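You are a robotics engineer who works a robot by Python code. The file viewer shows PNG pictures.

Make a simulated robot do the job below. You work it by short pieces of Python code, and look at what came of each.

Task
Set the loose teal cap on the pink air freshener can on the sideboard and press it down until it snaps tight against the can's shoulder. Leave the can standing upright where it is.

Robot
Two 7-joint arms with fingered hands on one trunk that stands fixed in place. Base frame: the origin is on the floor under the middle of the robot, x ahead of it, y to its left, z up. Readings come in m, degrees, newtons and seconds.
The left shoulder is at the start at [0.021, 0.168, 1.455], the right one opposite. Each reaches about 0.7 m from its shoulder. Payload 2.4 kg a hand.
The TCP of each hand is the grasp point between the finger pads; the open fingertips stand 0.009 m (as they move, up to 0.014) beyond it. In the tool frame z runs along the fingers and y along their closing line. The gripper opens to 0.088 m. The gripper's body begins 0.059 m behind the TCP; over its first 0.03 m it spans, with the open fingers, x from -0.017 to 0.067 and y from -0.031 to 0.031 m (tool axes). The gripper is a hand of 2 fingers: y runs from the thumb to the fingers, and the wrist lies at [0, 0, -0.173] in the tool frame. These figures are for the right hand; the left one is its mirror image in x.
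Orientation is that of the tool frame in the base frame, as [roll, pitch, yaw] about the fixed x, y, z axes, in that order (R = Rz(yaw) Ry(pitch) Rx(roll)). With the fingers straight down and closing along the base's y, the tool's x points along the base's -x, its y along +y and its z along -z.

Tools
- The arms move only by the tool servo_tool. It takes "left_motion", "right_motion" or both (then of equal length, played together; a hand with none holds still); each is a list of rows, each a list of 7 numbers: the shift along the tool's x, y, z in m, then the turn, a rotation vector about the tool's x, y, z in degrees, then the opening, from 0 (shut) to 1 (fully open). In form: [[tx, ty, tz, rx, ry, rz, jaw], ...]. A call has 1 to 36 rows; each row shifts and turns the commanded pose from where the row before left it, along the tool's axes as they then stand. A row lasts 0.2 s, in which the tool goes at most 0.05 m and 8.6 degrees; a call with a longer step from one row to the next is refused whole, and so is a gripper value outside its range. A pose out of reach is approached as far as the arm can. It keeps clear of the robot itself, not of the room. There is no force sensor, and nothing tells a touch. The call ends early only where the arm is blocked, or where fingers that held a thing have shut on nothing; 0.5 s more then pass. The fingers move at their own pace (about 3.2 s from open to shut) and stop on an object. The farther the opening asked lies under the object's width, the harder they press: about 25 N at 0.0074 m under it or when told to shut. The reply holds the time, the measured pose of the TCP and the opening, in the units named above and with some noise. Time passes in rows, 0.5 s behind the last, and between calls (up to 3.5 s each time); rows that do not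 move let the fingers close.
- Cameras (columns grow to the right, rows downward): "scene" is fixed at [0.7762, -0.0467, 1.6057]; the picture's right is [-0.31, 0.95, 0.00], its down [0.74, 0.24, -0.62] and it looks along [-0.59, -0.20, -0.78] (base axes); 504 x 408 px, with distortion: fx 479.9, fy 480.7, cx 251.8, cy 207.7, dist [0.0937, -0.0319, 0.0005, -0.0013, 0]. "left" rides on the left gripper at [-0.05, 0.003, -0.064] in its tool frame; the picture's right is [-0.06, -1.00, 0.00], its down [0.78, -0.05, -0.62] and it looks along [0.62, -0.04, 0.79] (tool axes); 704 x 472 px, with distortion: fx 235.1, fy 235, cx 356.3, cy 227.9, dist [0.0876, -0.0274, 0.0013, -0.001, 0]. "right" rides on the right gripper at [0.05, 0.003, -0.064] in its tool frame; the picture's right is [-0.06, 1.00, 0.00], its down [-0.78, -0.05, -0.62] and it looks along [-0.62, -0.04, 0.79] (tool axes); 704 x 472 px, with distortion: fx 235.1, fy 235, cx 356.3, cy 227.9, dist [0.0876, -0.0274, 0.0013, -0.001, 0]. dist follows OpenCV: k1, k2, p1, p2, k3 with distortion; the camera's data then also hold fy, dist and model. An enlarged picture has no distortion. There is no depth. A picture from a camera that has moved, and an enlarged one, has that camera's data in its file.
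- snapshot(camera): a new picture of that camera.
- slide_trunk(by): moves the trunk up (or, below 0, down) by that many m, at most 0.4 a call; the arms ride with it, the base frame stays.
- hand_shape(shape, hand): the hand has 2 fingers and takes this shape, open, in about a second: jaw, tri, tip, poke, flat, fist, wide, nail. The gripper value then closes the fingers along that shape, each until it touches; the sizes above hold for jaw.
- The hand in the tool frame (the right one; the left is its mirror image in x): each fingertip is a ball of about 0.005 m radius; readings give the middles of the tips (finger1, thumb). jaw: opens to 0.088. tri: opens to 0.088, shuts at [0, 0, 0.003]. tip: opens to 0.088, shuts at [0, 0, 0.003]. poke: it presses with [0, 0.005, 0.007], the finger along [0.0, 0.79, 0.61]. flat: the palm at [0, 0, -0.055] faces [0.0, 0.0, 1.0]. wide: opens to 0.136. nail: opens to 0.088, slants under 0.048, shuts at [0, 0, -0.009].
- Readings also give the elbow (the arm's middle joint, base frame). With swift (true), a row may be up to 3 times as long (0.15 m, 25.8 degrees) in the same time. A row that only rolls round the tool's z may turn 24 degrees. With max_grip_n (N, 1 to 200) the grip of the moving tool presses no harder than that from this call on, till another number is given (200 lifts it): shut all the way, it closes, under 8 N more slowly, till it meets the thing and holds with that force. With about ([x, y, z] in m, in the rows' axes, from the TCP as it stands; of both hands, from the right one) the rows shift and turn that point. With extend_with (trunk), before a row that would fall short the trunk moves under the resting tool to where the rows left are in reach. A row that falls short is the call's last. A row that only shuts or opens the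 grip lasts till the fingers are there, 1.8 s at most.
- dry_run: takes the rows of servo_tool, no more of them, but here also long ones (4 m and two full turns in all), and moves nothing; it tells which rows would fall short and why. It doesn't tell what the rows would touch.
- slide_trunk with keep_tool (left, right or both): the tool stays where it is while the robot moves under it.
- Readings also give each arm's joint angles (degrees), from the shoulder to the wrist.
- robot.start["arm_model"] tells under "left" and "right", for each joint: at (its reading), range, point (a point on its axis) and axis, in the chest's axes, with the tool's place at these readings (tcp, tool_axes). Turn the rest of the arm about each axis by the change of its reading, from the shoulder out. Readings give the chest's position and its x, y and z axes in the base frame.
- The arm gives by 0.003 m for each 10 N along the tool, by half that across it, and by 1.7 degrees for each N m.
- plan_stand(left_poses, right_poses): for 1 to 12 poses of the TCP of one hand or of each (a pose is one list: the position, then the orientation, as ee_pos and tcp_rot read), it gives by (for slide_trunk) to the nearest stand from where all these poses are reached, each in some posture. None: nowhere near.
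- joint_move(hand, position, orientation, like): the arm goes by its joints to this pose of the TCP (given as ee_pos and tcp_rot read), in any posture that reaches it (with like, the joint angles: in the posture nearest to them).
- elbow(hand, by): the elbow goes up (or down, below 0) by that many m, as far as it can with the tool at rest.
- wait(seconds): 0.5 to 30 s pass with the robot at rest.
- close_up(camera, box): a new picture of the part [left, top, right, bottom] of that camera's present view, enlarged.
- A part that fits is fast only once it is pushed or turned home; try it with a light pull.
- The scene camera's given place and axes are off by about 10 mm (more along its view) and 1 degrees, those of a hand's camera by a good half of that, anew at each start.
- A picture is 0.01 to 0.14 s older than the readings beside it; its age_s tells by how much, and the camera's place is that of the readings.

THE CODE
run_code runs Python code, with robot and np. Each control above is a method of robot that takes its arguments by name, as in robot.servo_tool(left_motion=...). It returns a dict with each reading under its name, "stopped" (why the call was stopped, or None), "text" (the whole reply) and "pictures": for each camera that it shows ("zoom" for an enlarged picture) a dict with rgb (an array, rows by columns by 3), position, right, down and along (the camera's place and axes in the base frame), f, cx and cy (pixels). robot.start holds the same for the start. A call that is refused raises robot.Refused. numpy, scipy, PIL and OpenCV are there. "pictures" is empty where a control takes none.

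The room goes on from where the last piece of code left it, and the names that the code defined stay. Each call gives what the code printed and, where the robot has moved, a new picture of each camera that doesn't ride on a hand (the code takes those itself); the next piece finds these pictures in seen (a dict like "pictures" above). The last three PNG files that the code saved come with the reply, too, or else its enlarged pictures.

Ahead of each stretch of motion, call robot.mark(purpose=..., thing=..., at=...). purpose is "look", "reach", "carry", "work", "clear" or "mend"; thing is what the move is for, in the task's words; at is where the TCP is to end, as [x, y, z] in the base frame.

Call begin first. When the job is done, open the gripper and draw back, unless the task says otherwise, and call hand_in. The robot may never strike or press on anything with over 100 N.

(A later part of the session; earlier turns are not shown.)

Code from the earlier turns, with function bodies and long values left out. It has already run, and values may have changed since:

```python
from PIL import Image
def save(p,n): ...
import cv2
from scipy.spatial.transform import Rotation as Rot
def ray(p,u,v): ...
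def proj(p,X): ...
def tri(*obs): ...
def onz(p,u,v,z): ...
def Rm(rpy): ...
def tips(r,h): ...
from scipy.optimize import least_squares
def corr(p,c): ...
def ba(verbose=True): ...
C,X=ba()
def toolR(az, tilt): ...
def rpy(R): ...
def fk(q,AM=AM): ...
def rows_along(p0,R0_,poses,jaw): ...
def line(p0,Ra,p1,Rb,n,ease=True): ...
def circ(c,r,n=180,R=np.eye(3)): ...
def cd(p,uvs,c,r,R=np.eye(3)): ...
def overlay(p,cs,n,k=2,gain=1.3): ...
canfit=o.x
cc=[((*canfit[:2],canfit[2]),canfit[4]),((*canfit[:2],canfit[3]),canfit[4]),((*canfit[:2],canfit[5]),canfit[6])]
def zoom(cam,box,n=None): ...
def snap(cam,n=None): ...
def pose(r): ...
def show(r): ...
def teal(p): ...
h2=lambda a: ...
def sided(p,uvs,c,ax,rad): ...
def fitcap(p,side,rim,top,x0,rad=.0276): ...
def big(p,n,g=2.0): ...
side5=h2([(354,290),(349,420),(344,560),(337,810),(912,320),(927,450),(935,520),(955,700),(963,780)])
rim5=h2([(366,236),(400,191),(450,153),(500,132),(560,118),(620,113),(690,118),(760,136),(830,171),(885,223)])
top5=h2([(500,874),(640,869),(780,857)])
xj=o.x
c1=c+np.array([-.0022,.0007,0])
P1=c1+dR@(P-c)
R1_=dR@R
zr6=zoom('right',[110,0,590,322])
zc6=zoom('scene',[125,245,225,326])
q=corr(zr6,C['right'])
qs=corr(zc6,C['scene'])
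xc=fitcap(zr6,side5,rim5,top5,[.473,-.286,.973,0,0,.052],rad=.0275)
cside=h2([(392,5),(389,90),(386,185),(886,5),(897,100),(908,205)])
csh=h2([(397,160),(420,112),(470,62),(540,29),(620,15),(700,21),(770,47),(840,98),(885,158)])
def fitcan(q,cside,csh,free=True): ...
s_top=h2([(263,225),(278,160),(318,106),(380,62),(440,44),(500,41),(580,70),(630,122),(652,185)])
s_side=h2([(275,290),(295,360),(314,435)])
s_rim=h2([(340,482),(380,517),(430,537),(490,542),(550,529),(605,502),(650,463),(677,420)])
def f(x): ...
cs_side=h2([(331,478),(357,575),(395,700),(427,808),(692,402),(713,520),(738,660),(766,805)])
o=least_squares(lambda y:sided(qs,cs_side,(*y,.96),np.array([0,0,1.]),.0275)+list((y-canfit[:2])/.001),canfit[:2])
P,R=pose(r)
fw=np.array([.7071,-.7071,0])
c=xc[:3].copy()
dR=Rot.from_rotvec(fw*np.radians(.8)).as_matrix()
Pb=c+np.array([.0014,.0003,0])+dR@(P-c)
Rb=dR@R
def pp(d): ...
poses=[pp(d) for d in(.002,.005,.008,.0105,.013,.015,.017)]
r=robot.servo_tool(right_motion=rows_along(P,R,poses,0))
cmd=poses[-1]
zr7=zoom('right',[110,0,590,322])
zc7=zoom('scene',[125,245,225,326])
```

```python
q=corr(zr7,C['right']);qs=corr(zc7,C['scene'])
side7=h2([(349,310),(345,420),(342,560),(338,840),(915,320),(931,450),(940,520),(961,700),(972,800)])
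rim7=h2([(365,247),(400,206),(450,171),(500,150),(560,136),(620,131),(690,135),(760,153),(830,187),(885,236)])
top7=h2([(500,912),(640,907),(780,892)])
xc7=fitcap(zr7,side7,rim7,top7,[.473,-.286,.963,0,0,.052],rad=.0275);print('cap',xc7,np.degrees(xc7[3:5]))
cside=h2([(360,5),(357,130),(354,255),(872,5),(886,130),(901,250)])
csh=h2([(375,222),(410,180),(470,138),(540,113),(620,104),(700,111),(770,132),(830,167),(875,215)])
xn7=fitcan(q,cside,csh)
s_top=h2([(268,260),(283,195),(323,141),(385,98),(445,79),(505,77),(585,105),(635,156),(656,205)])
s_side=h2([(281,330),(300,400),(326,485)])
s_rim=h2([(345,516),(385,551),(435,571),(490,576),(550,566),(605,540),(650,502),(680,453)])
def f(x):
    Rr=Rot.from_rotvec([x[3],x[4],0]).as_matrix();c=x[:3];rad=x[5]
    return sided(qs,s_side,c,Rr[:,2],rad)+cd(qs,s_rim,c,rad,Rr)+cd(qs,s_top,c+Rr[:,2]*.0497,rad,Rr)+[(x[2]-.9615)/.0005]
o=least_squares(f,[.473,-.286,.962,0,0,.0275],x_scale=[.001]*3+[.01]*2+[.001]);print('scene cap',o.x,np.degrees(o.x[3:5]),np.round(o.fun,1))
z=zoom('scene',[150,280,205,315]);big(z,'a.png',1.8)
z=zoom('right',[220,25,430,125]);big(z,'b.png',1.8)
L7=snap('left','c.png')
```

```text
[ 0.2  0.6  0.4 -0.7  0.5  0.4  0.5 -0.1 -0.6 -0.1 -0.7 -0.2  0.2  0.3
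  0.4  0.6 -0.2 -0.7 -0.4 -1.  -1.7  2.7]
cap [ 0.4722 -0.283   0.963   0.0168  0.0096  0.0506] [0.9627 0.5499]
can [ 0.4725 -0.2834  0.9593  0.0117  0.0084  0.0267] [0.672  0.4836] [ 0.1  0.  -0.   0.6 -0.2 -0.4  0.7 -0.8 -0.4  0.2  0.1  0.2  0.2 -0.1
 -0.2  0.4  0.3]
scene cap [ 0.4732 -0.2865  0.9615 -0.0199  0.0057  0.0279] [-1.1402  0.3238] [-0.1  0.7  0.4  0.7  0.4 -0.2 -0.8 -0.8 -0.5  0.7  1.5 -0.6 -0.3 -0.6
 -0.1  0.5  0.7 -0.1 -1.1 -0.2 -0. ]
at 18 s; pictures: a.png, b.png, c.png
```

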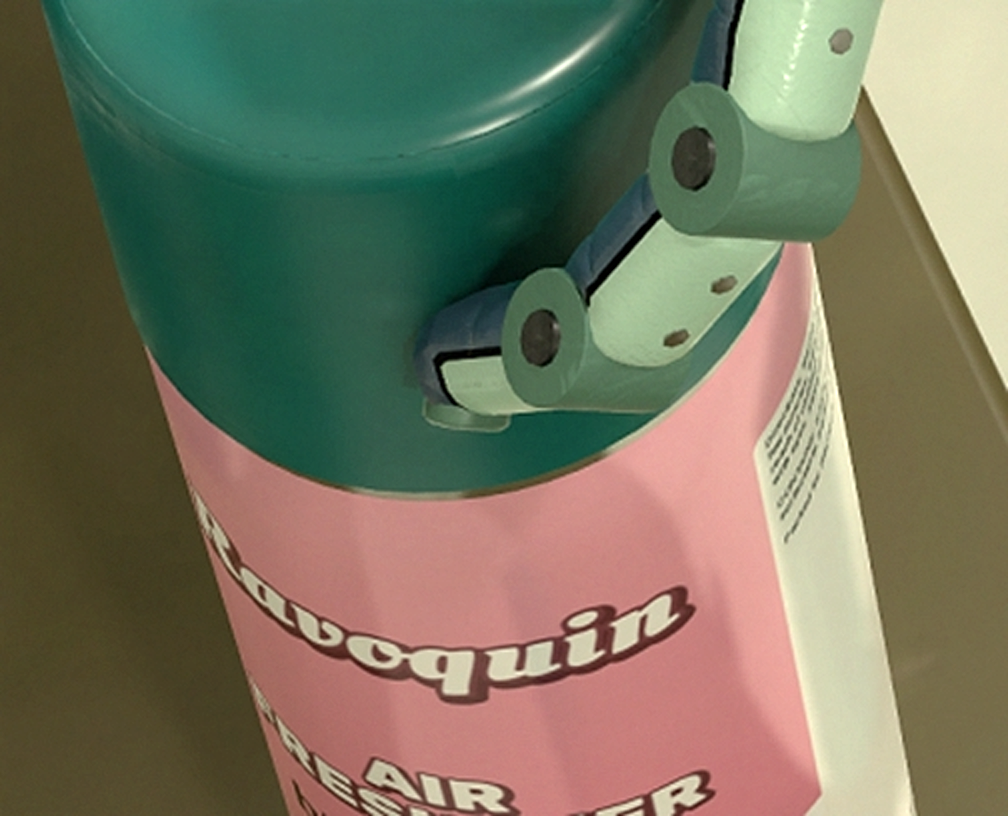

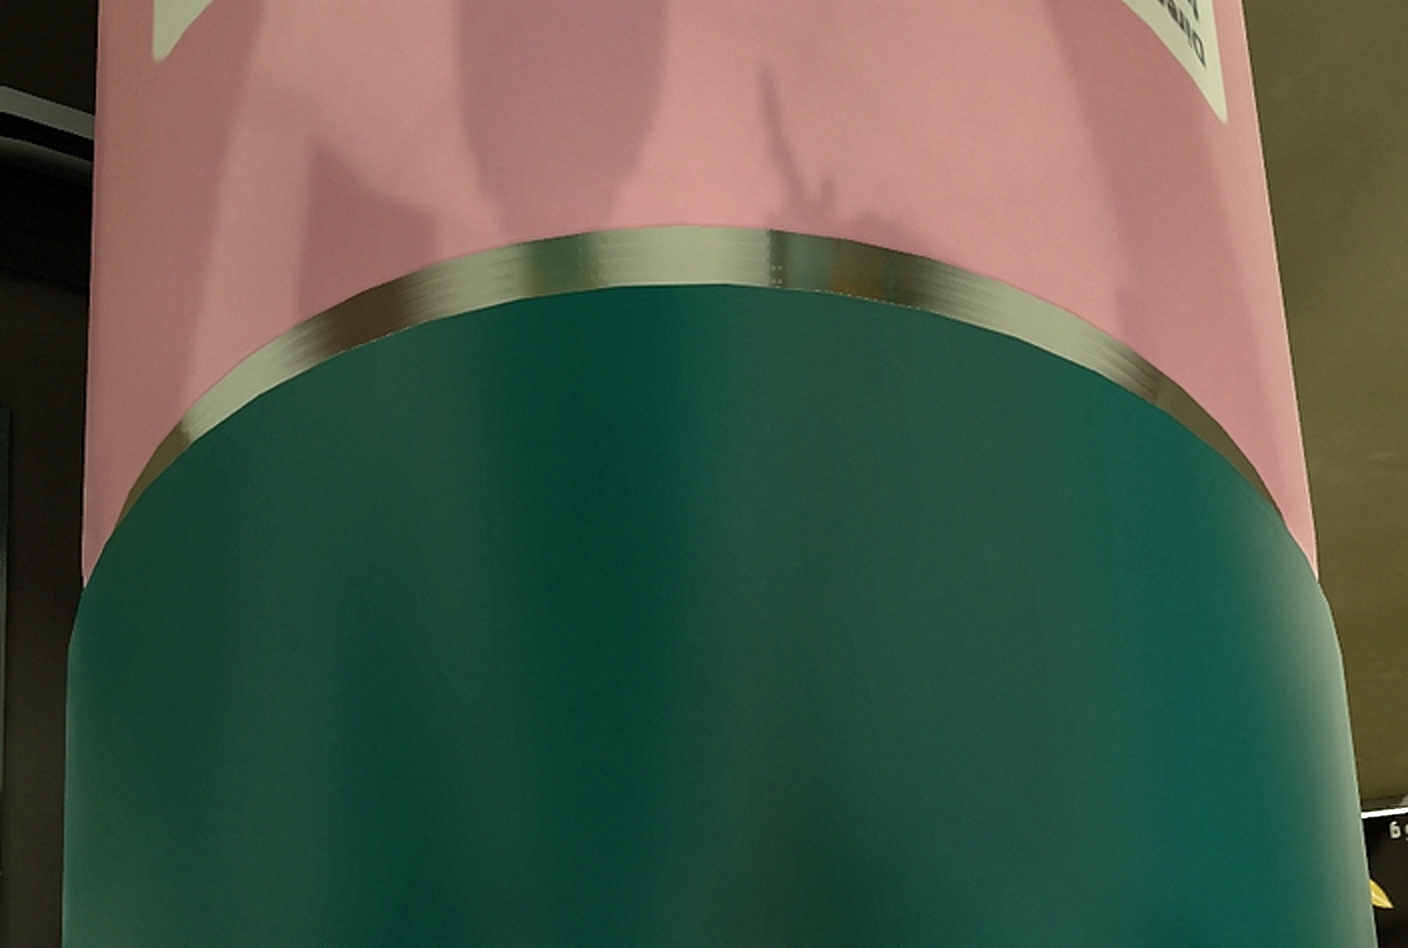

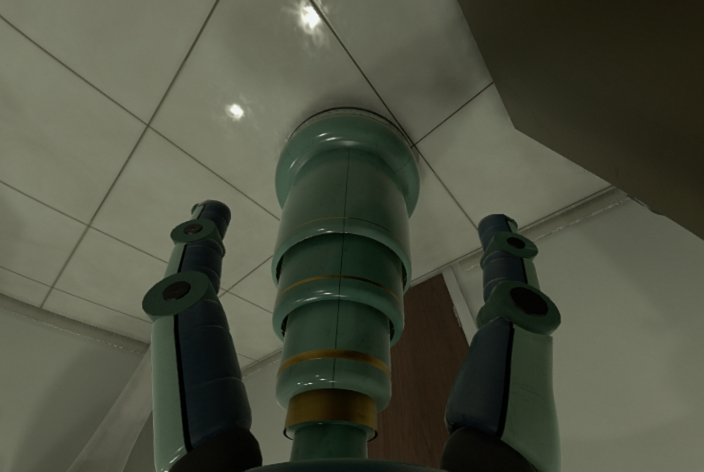

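```python
poses=[pp(d) for d in(.019,.021,.0225,.024)]
robot.mark(purpose='work',thing='teal cap',at=poses[-1][0].tolist())
r=robot.servo_tool(right_motion=rows_along(*cmd,poses,0));show(r);r8=r;cmd=poses[-1];print(cmd[0],rpy(Rb))
zr8=zoom('right',[110,0,590,322]);big(zr8,'a.png',1.8)
zc8=zoom('scene',[125,245,225,326]);overlay(zc8,cc[1:2],'b.png',gain=1.6)
```

```text
{'stopped': None, 'time_s': 18.7, 'right_ee_pos': [0.4786, -0.2872, 0.9849], 'right_tcp_rot': [177.5, 40.8, 133.1], 'right_width': 0.0455, 'right_shape': 'jaw', 'right_fingertips': [[0.0003, 0.0278, 0.0029], [0.0002, -0.0304, 0.0022]], 'right_joint angles': [78.3, 54.3, -59.7, 107.6, 41.9, -105.1, -7.0], 'right_elbow': [0.2164, -0.3743, 1.0414], "right joints allow a turn about the tool's z of": [200.0, -180.0], 'chest position': [0.0281, 0.0006, 1.0838]}
[ 0.4798 -0.2889  0.9753] [177.9483  40.4827 133.4171]
at 19 s; pictures: scene, a.png, b.png
```

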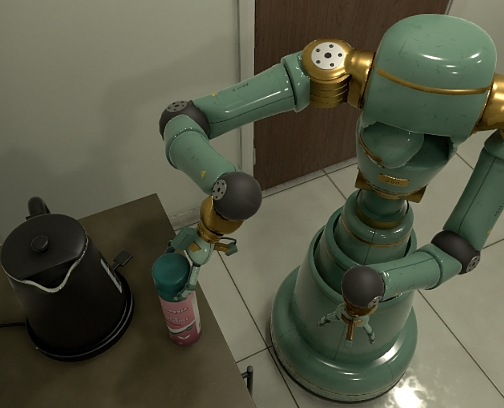

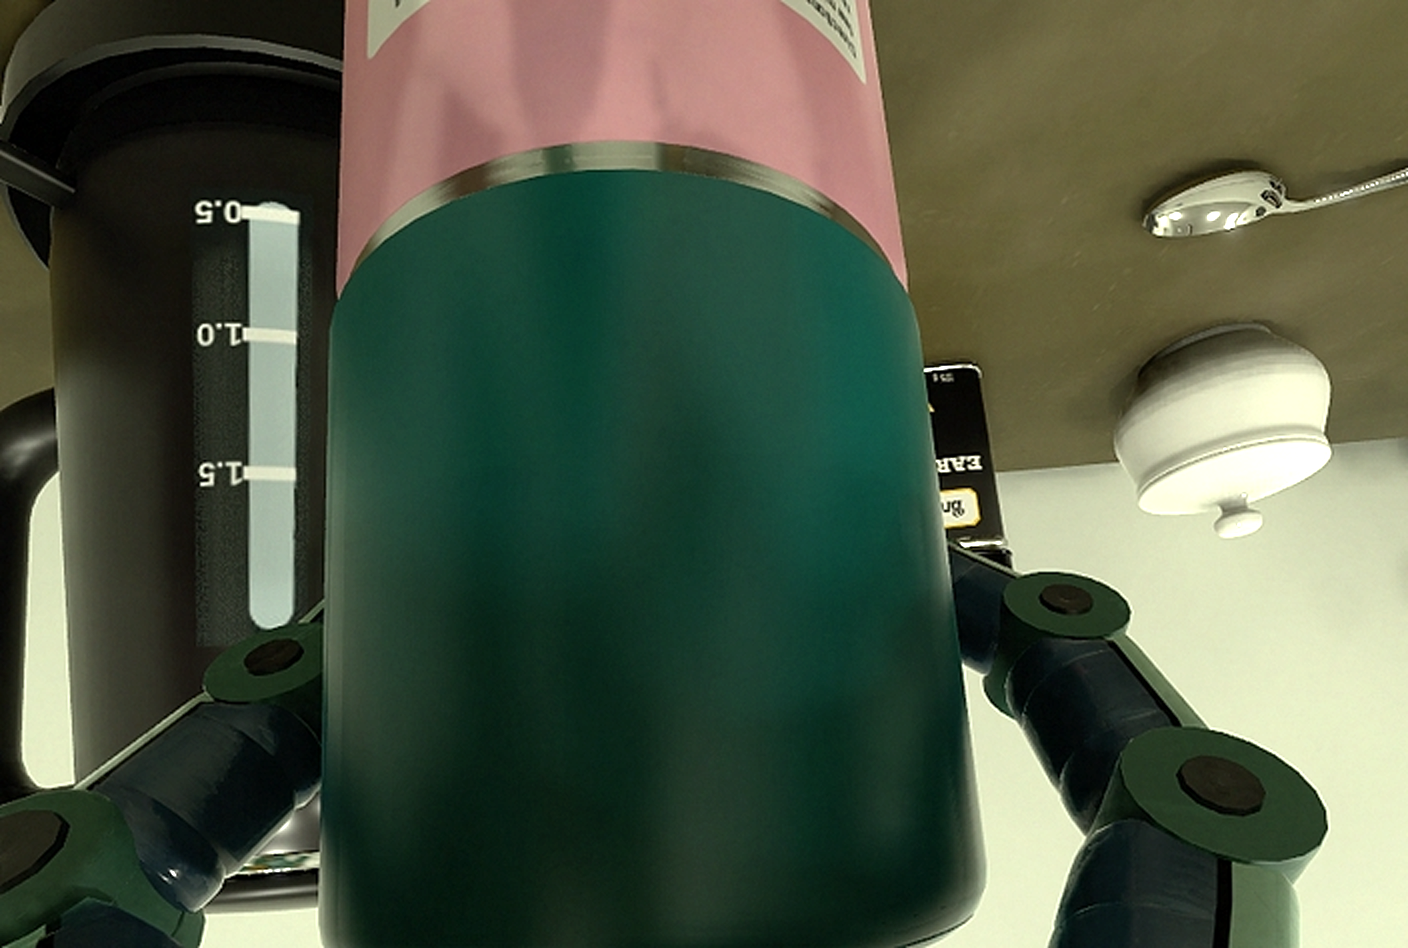

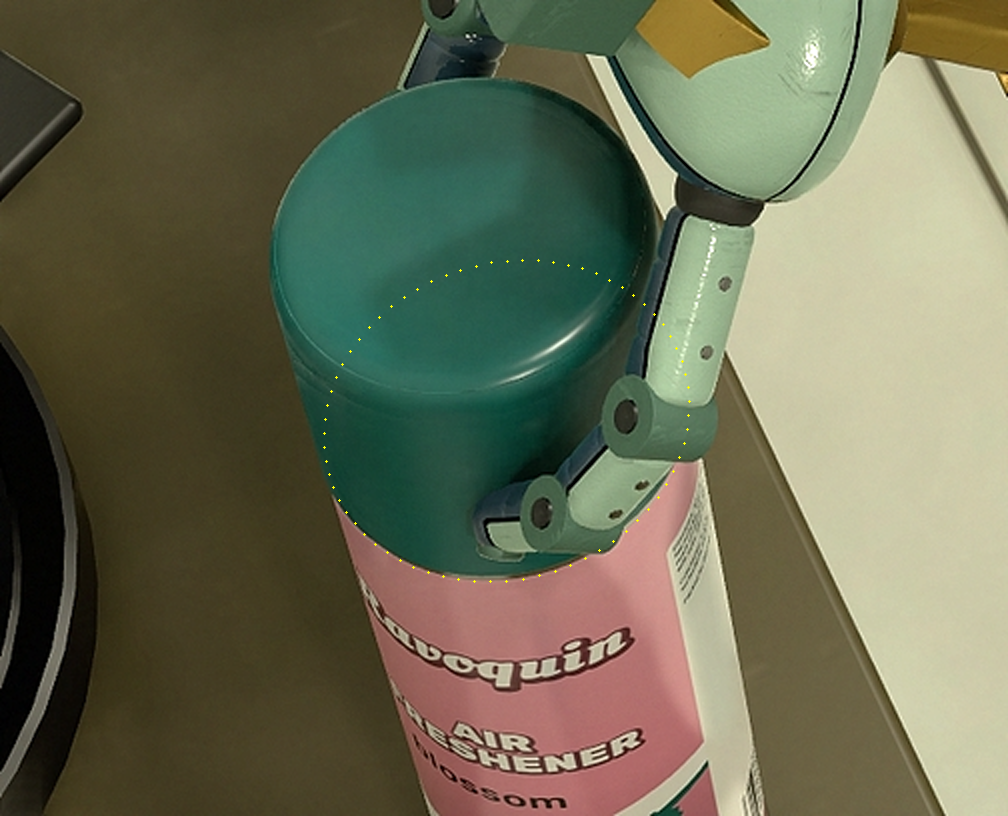

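```python
axis=np.array([.4728,-.2848]);ztop=1.014
def plan(tilt):
    RP=toolR(-45,tilt)
    a=pp(.018);ps=[a,a];js=[0,.8]
    p=a[0].copy()
    for z in(.989,1.002,1.018,1.031):
        ps.append((np.array([p[0],p[1],z]),Rb));js.append(.8)
    hov=np.array([*(axis-(RP[:,2]*.003)[:2]),1.036])
    ps+=line(np.array([p[0],p[1],1.036]),Rb,hov,RP,10);js+=[0]*10
    ps+=[(hov-[0,0,.003],RP),(hov-[0,0,.007],RP)];js+=[0,0]
    return ps,js,RP,hov
for t in(10,20,25,30):
    ps,js,RP,hov=plan(t)
    print(t,robot.dry_run(right_motion=rows_along(*cmd,ps+[(hov-[0,0,.035],RP)],js+[0]))['text'])
```

```text
10 every row is in reach
right fingertips at the last pose, as now bent (base frame): [[0.492, -0.265, 0.998], [0.451, -0.306, 0.999]]
20 every row is in reach
right fingertips at the last pose, as now bent (base frame): [[0.492, -0.265, 0.998], [0.45, -0.306, 0.999]]
25 every row is in reach
right fingertips at the last pose, as now bent (base frame): [[0.492, -0.265, 0.998], [0.45, -0.306, 0.999]]
30 every row is in reach
right fingertips at the last pose, as now bent (base frame): [[0.493, -0.265, 0.998], [0.451, -0.306, 0.999]]
at 19 s; pictures: scene
```

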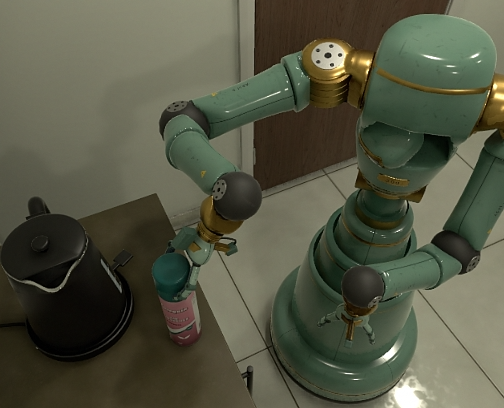

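```python
ps,js,RP,hov=plan(20)
robot.mark(purpose='reach',thing='top of the teal cap',at=ps[-1][0].tolist())
r=robot.servo_tool(right_motion=rows_along(*cmd,ps,js));show(r);r9=r;cmd=ps[-1];print(cmd[0],rpy(RP))
zr9=zoom('right',[110,0,590,322]);overlay(zr9,cc[1:2]+[((*canfit[:2],1.0135),.0275),((*canfit[:2],1.0145),.001)],'a.png',gain=1.8)
zc9=zoom('scene',[120,235,230,324]);overlay(zc9,cc[1:2]+[((*canfit[:2],1.0125),.0275),((*canfit[:2],1.0145),.001)]+[(t,.005) for t in tips(r,'right')],'b.png',gain=1.6)
```

```text
{'stopped': None, 'time_s': 23.8, 'right_ee_pos': [0.4715, -0.2837, 1.0294], 'right_tcp_rot': [180.0, 19.9, 135.1], 'right_width': 0.0, 'right_shape': 'jaw', 'right_fingertips': [[-0.0002, 0.0033, 0.0037], [-0.0006, -0.0064, 0.003]], 'right_joint angles': [100.0, 53.0, -71.9, 91.9, 72.1, -107.8, -12.4], 'right_elbow': [0.2283, -0.3681, 1.1013], "right joints allow a turn about the tool's z of": [180.0, -160.0], 'chest position': [0.0307, -0.0021, 1.0822]}
[ 0.4721 -0.2841  1.029 ] [180.  20. 135.]
at 24 s; pictures: scene, a.png, b.png
```

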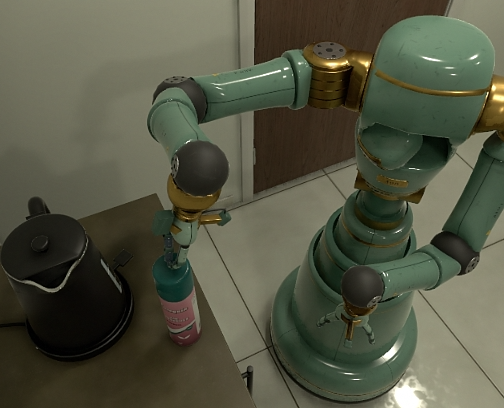

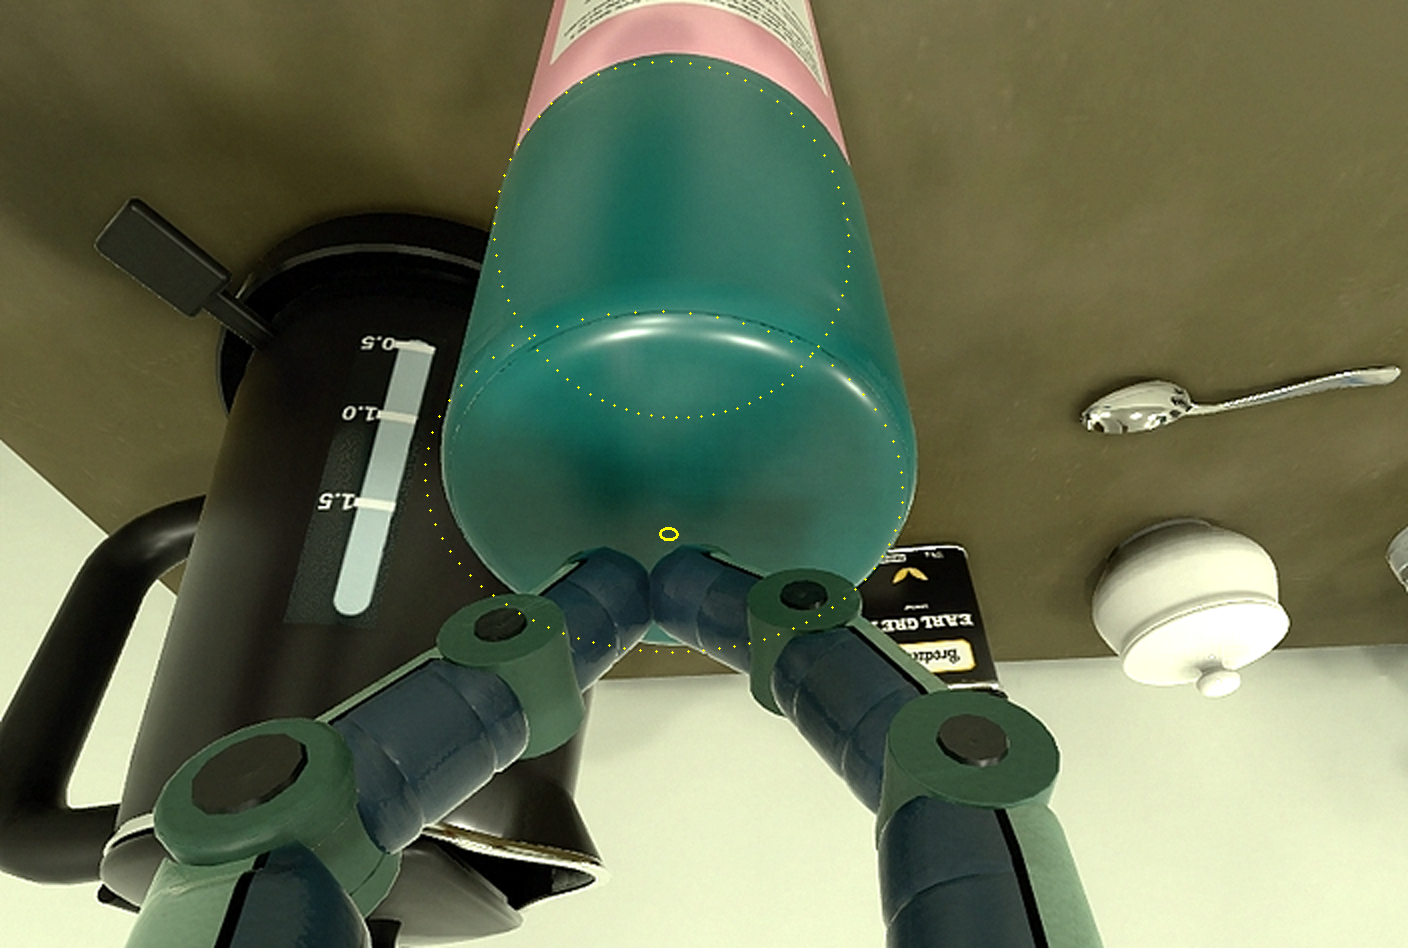

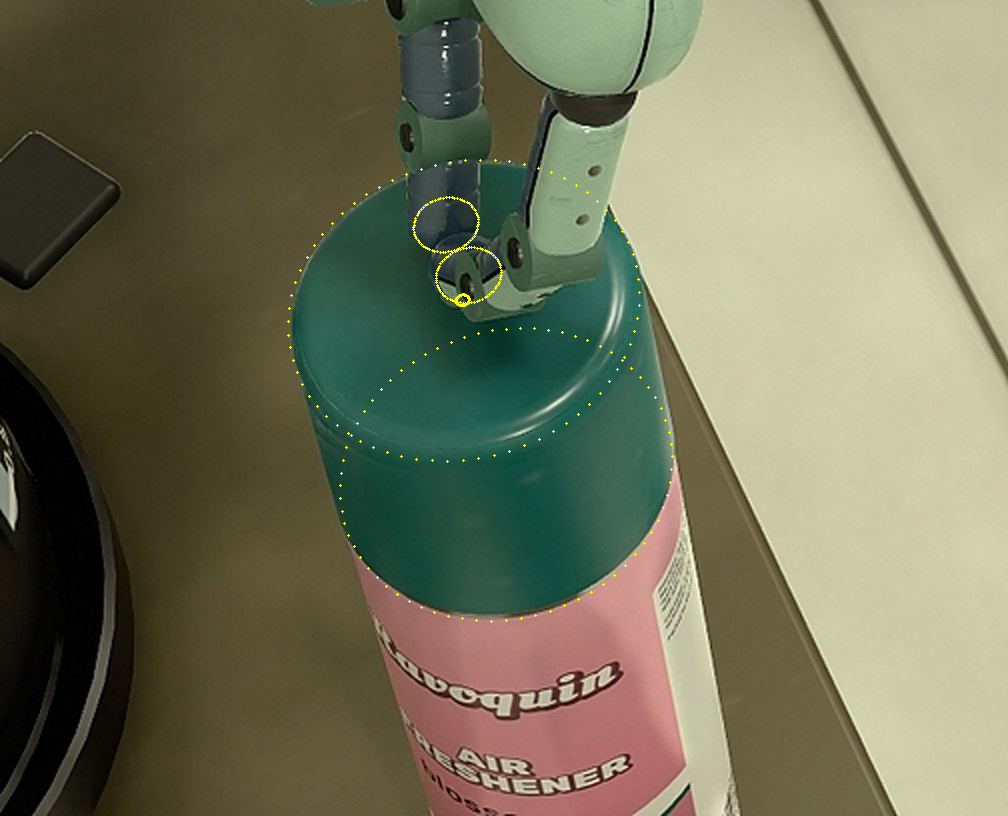

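```python
zref=zoom('scene',[140,250,215,311])
b0=cmd[0]+RP[:,1]*.003+fw*.0007
def pq(z): return (np.array([b0[0],b0[1],z])+fw*.13*max(0,1.0225-z),RP)
poses=[pq(z) for z in(1.027,1.024,1.021,1.018,1.015,1.012,1.0095,1.0075)]
robot.mark(purpose='work',thing='teal cap',at=poses[-1][0].tolist())
r=robot.servo_tool(right_motion=rows_along(*cmd,poses,0));show(r);r10=r;cmd=poses[-1];print(cmd[0])
zr10=zoom('right',[110,0,590,322]);big(zr10,'a.png',1.8)
z10=zoom('scene',[140,250,215,311])
def pair(a,b,n,g=1.8): Image.fromarray(np.clip(cv2.resize(np.hstack([a['rgb'],b['rgb']]),None,fx=1.8,fy=1.8,interpolation=cv2.INTER_CUBIC).astype(float)*g,0,255).astype(np.uint8)).save(n)
pair(zref,z10,'b.png')
```

```text
{'stopped': None, 'time_s': 25.6, 'right_ee_pos': [0.4749, -0.2821, 1.0226], 'right_tcp_rot': [179.2, 20.4, 134.9], 'right_width': 0.0006, 'right_shape': 'jaw', 'right_fingertips': [[-0.0002, 0.0012, 0.0018], [0.0003, -0.0029, 0.0013]], 'right_joint angles': [98.7, 52.7, -71.9, 91.1, 71.0, -106.1, -12.5], 'right_elbow': [0.2317, -0.3672, 1.1001], "right joints allow a turn about the tool's z of": [190.0, -160.0], 'chest position': [0.0265, -0.0004, 1.0844]}
[ 0.4761 -0.2838  1.0075]
at 26 s; pictures: scene, a.png, b.png
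```

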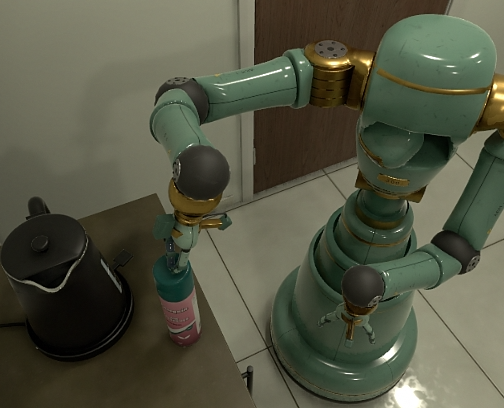

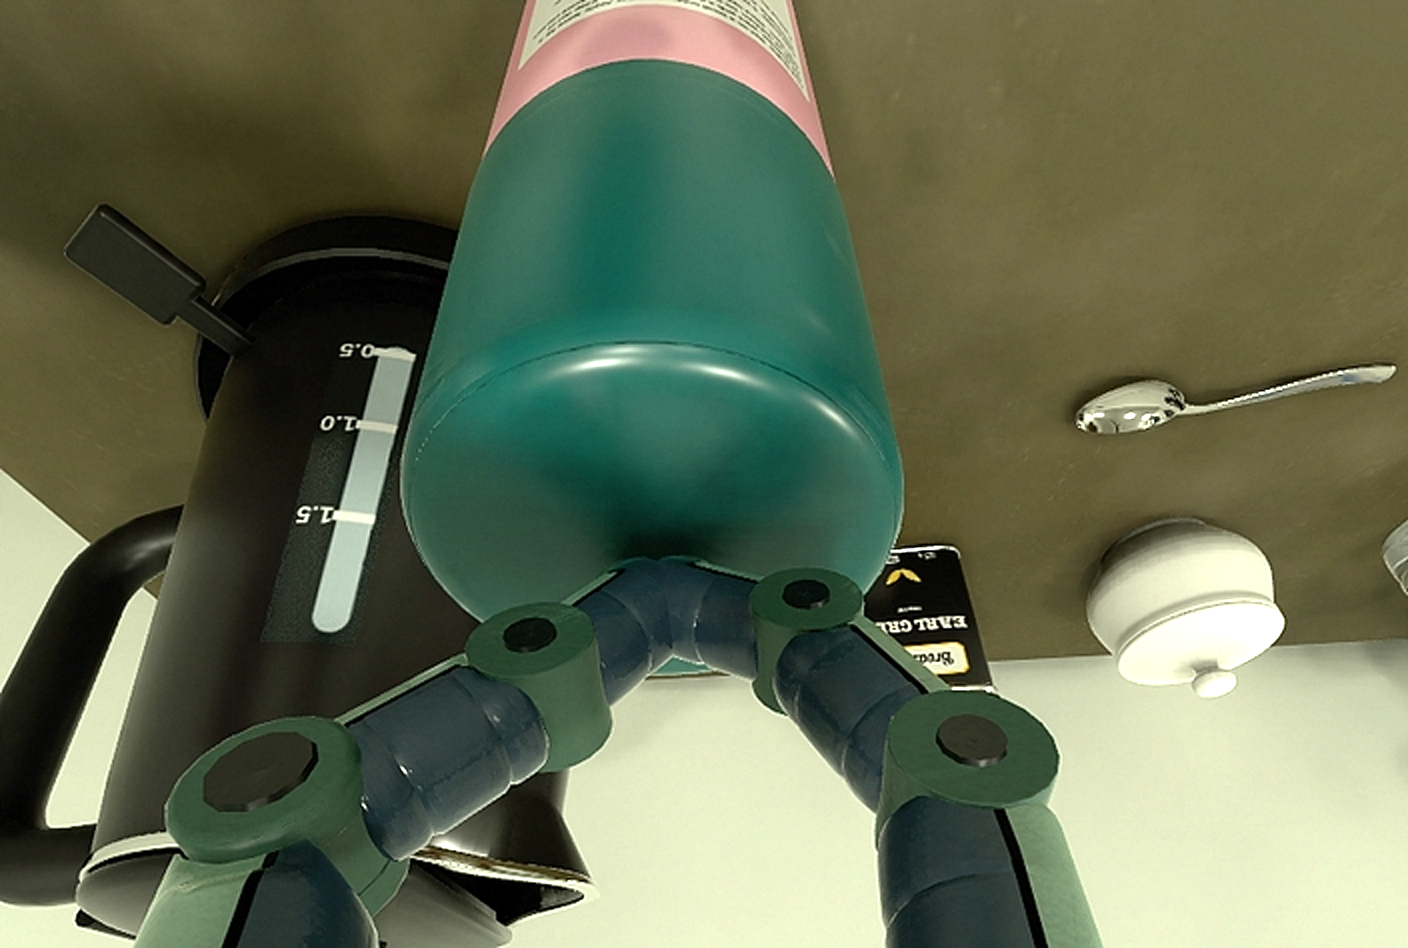

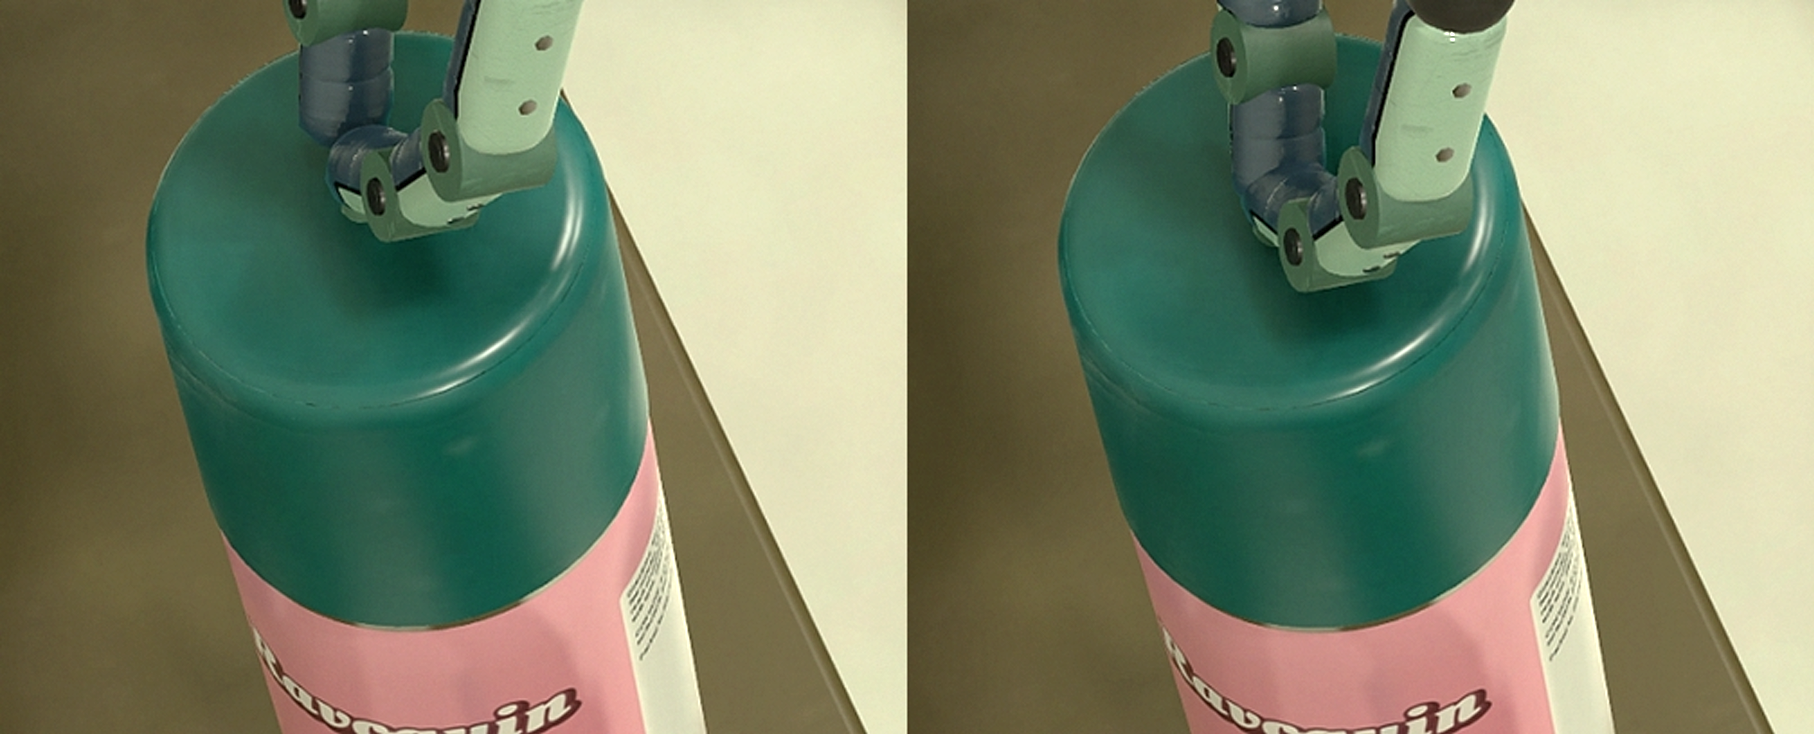

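```python
print(r9['chest axes'],r10['chest axes'])
poses=[pq(z) for z in(1.0055,1.0038,1.0025)]
robot.mark(purpose='work',thing='teal cap',at=poses[-1][0].tolist())
r=robot.servo_tool(right_motion=rows_along(*cmd,poses,0));show(r);r11=r;cmd=poses[-1];print(cmd[0],r['chest axes'])
zr11=zoom('right',[110,0,590,322]);big(zr11,'a.png',1.8)
z11=zoom('scene',[140,250,215,311])
pair(zref,z11,'b.png')
```

```text
[[0.9939, 0.0002, -0.1104], [0.0, 1.0, 0.0014], [0.1104, -0.0014, 0.9939]] [[0.9943, -0.0001, -0.1069], [0.0001, 1.0, -0.0002], [0.1069, 0.0001, 0.9943]]
{'stopped': 'stopped in row 3 (right hand): the arm was blocked; the commanded pose is now the measured one', 'time_s': 26.5, 'right_ee_pos': [0.4763, -0.2827, 1.024], 'right_tcp_rot': [179.1, 20.5, 134.9], 'right_width': 0.0004, 'right_shape': 'jaw', 'right_fingertips': [[-0.0002, 0.0015, 0.0026], [0.0004, 0.0007, -0.0011]], 'right_joint angles': [100.7, 53.0, -73.8, 91.4, 72.2, -105.6, -12.1], 'right_elbow': [0.2246, -0.3651, 1.1014], "right joints allow a turn about the tool's z of": [190.0, -160.0], 'chest position': [0.03, -0.0005, 1.0822]}
[ 0.4765 -0.2843  1.0025] [[0.9939, 0.0002, -0.1102], [-0.0001, 1.0, 0.001], [0.1102, -0.0009, 0.9939]]
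at 27 s; pictures: scene, a.png, b.png
```

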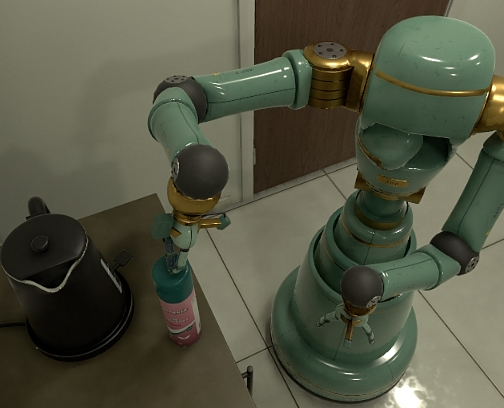

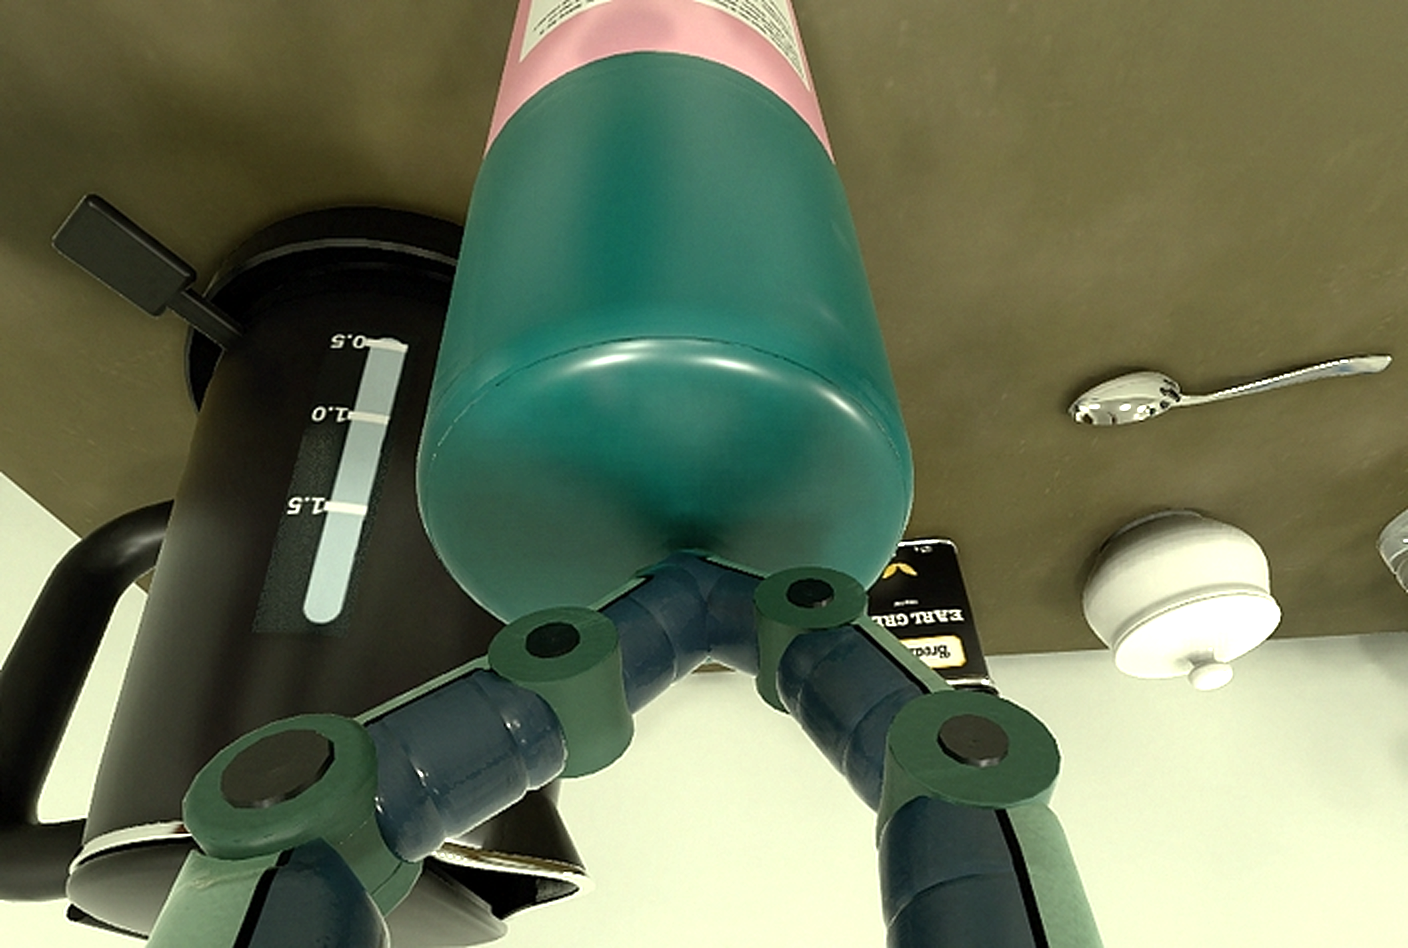

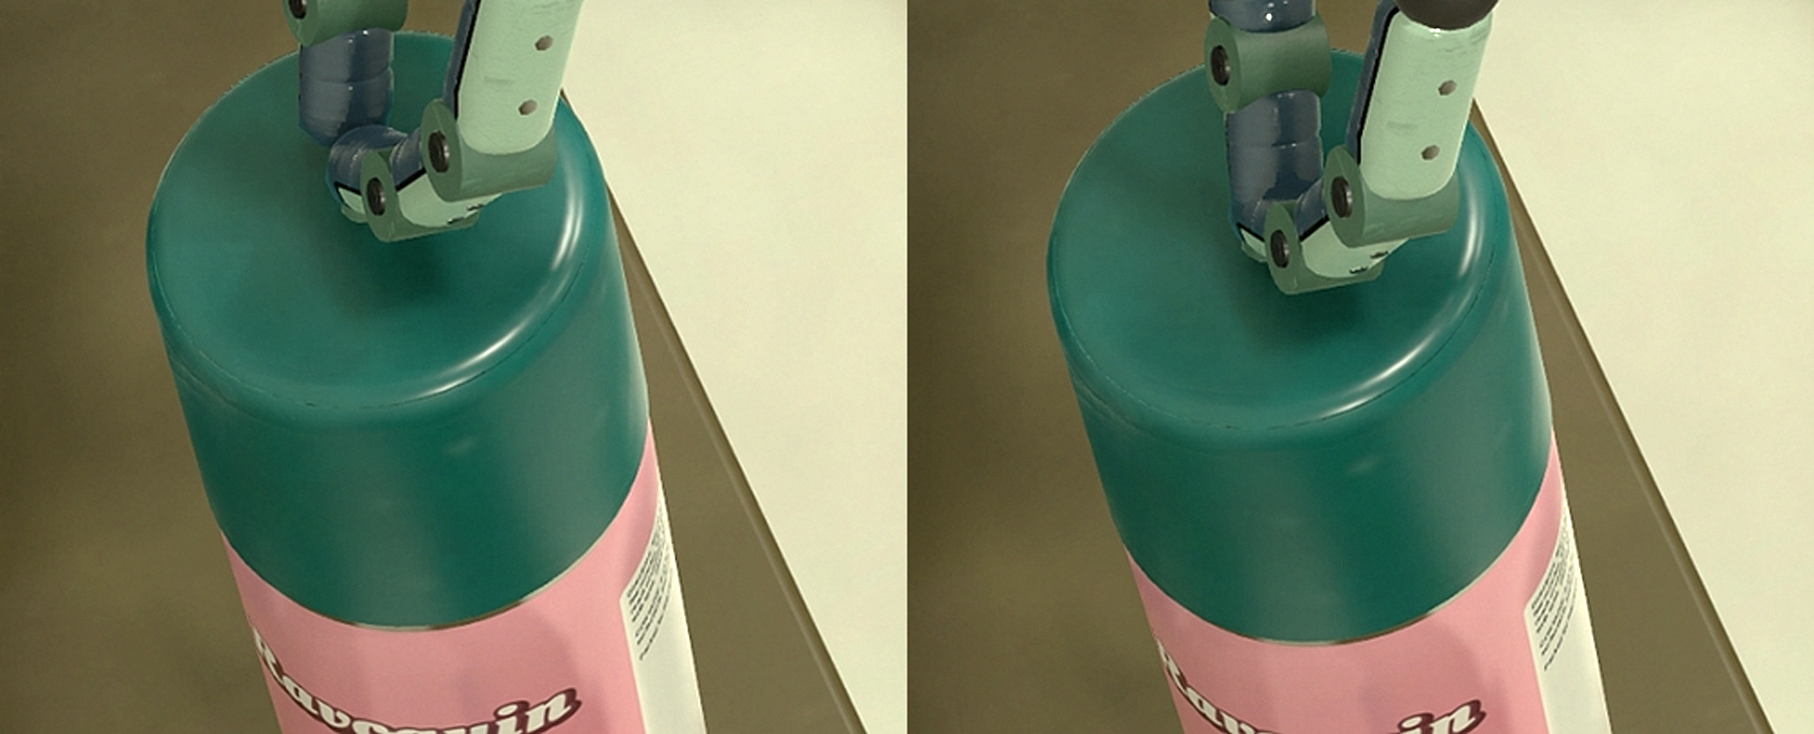

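```python
for p,rr,sd,rm in [(zr9,r9,[(505,180),(480,270),(455,365),(857,190),(880,280),(903,380)],[(530,120),(580,78),(670,53),(750,68),(810,108),(843,153)]),
                   (zr10,r10,[(472,185),(445,285),(416,390),(841,205),(866,310),(890,420)],[(497,130),(550,84),(645,59),(730,77),(795,124),(826,165)])]:
    q=corr(p,C['right'])
    o=least_squares(lambda y:sided(q,h2(sd),y,np.array([0,0,1.]),.0275)+cd(q,h2(rm),y,.0275),[.473,-.284,.963]);print(o.x,np.round(o.fun,1),rr['right_ee_pos'])
```

```text
[ 0.4729 -0.283   0.9645] [-0.5 -0.4 -0.7 -0.2  0.2 -0.2  1.6  0.1 -0.8 -0.3  0.4  0.3] [0.4715, -0.2837, 1.0294]
[ 0.4723 -0.2825  0.9655] [ 0.1 -0.5 -0.9 -0.1  0.1 -0.3  1.1  0.2 -0.5 -0.2 -0.1  0.6] [0.4749, -0.2821, 1.0226]
at 27 s; pictures: none, as the robot has not moved
```

```python
P,R=pose(r)
g=np.array([.4739,-.2823,.997])
ps=[(np.array([.4748,-.2826,1.0242]),R),(np.array([.4741,-.2825,1.027]),R),(np.array([*g[:2],1.032]),RP),(np.array([*g[:2],1.035]),RP)];js=[0,0,.8,.8]
ps+=[ps[-1],ps[-1]];js+=[.8,.8]
rows=rows_along(P,R,ps,js)
for k in(-1,-2): rows[k]=[0,0,0,0,0,0,.8]
robot.mark(purpose='reach',thing='teal cap',at=g.tolist())
r=robot.servo_tool(right_motion=rows);show(r);cmd=ps[-1]
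z12=zoom('scene',[140,250,215,311]);pair(zref,z12,'a.png')
def shift(a,b,box):
    x0,y0,x1,y1=box;A=cv2.cvtColor(a['rgb'],cv2.COLOR_RGB2GRAY);B=cv2.cvtColor(b['rgb'],cv2.COLOR_RGB2GRAY)
    m=cv2.matchTemplate(B,A[y0:y1,x0:x1],cv2.TM_CCOEFF_NORMED);_,v,_,l=cv2.minMaxLoc(m);return l[0]-x0,l[1]-y0,round(v,3)
sh=shift(zref,z12,(110,290,380,380));print(sh)
if r['stopped'] is None and r['right_width']>.067 and abs(sh[0])<=6 and abs(sh[1])<=6:
    ps=[(np.array([*g[:2],z]),RP) for z in(1.028,1.015,1.003,.997)]
    r=robot.servo_tool(right_motion=rows_along(*cmd,ps,.8)+[[0,0,0,0,0,0,0]],max_grip_n=10);show(r);cmd=ps[-1];r13=r
    zr13=zoom('right',[110,0,590,322]);big(zr13,'b.png',1.8)
    z13=zoom('scene',[125,250,245,352]);pair(z13,z13,'c.png')
```

```text
{'stopped': None, 'time_s': 28.7, 'right_ee_pos': [0.4733, -0.2834, 1.0335], 'right_tcp_rot': [-179.7, 19.7, 135.1], 'right_width': 0.0707, 'right_shape': 'jaw', 'right_fingertips': [[-0.0001, 0.0396, 0.0033], [0.0001, -0.0403, 0.0034]], 'right_joint angles': [101.8, 52.6, -73.5, 90.6, 73.0, -107.7, -12.8], 'right_elbow': [0.2313, -0.368, 1.1069], "right joints allow a turn about the tool's z of": [180.0, -160.0], 'chest position': [0.0317, -0.0006, 1.0833]}
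(0, 0, 0.997)
{'stopped': None, 'time_s': 31.6, 'right_ee_pos': [0.4729, -0.2802, 0.9972], 'right_tcp_rot': [-179.8, 19.7, 135.1], 'right_width': 0.0498, 'right_shape': 'jaw', 'right_fingertips': [[-0.0003, 0.029, 0.0036], [0.0003, -0.0327, 0.003]], 'right_joint angles': [96.9, 54.1, -74.4, 93.9, 71.1, -103.5, -10.3], 'right_elbow': [0.2281, -0.3714, 1.0922], "right joints allow a turn about the tool's z of": [180.0, -160.0], 'chest position': [0.0317, -0.0005, 1.0833]}
at 32 s; pictures: scene, a.png, b.png, c.png
```

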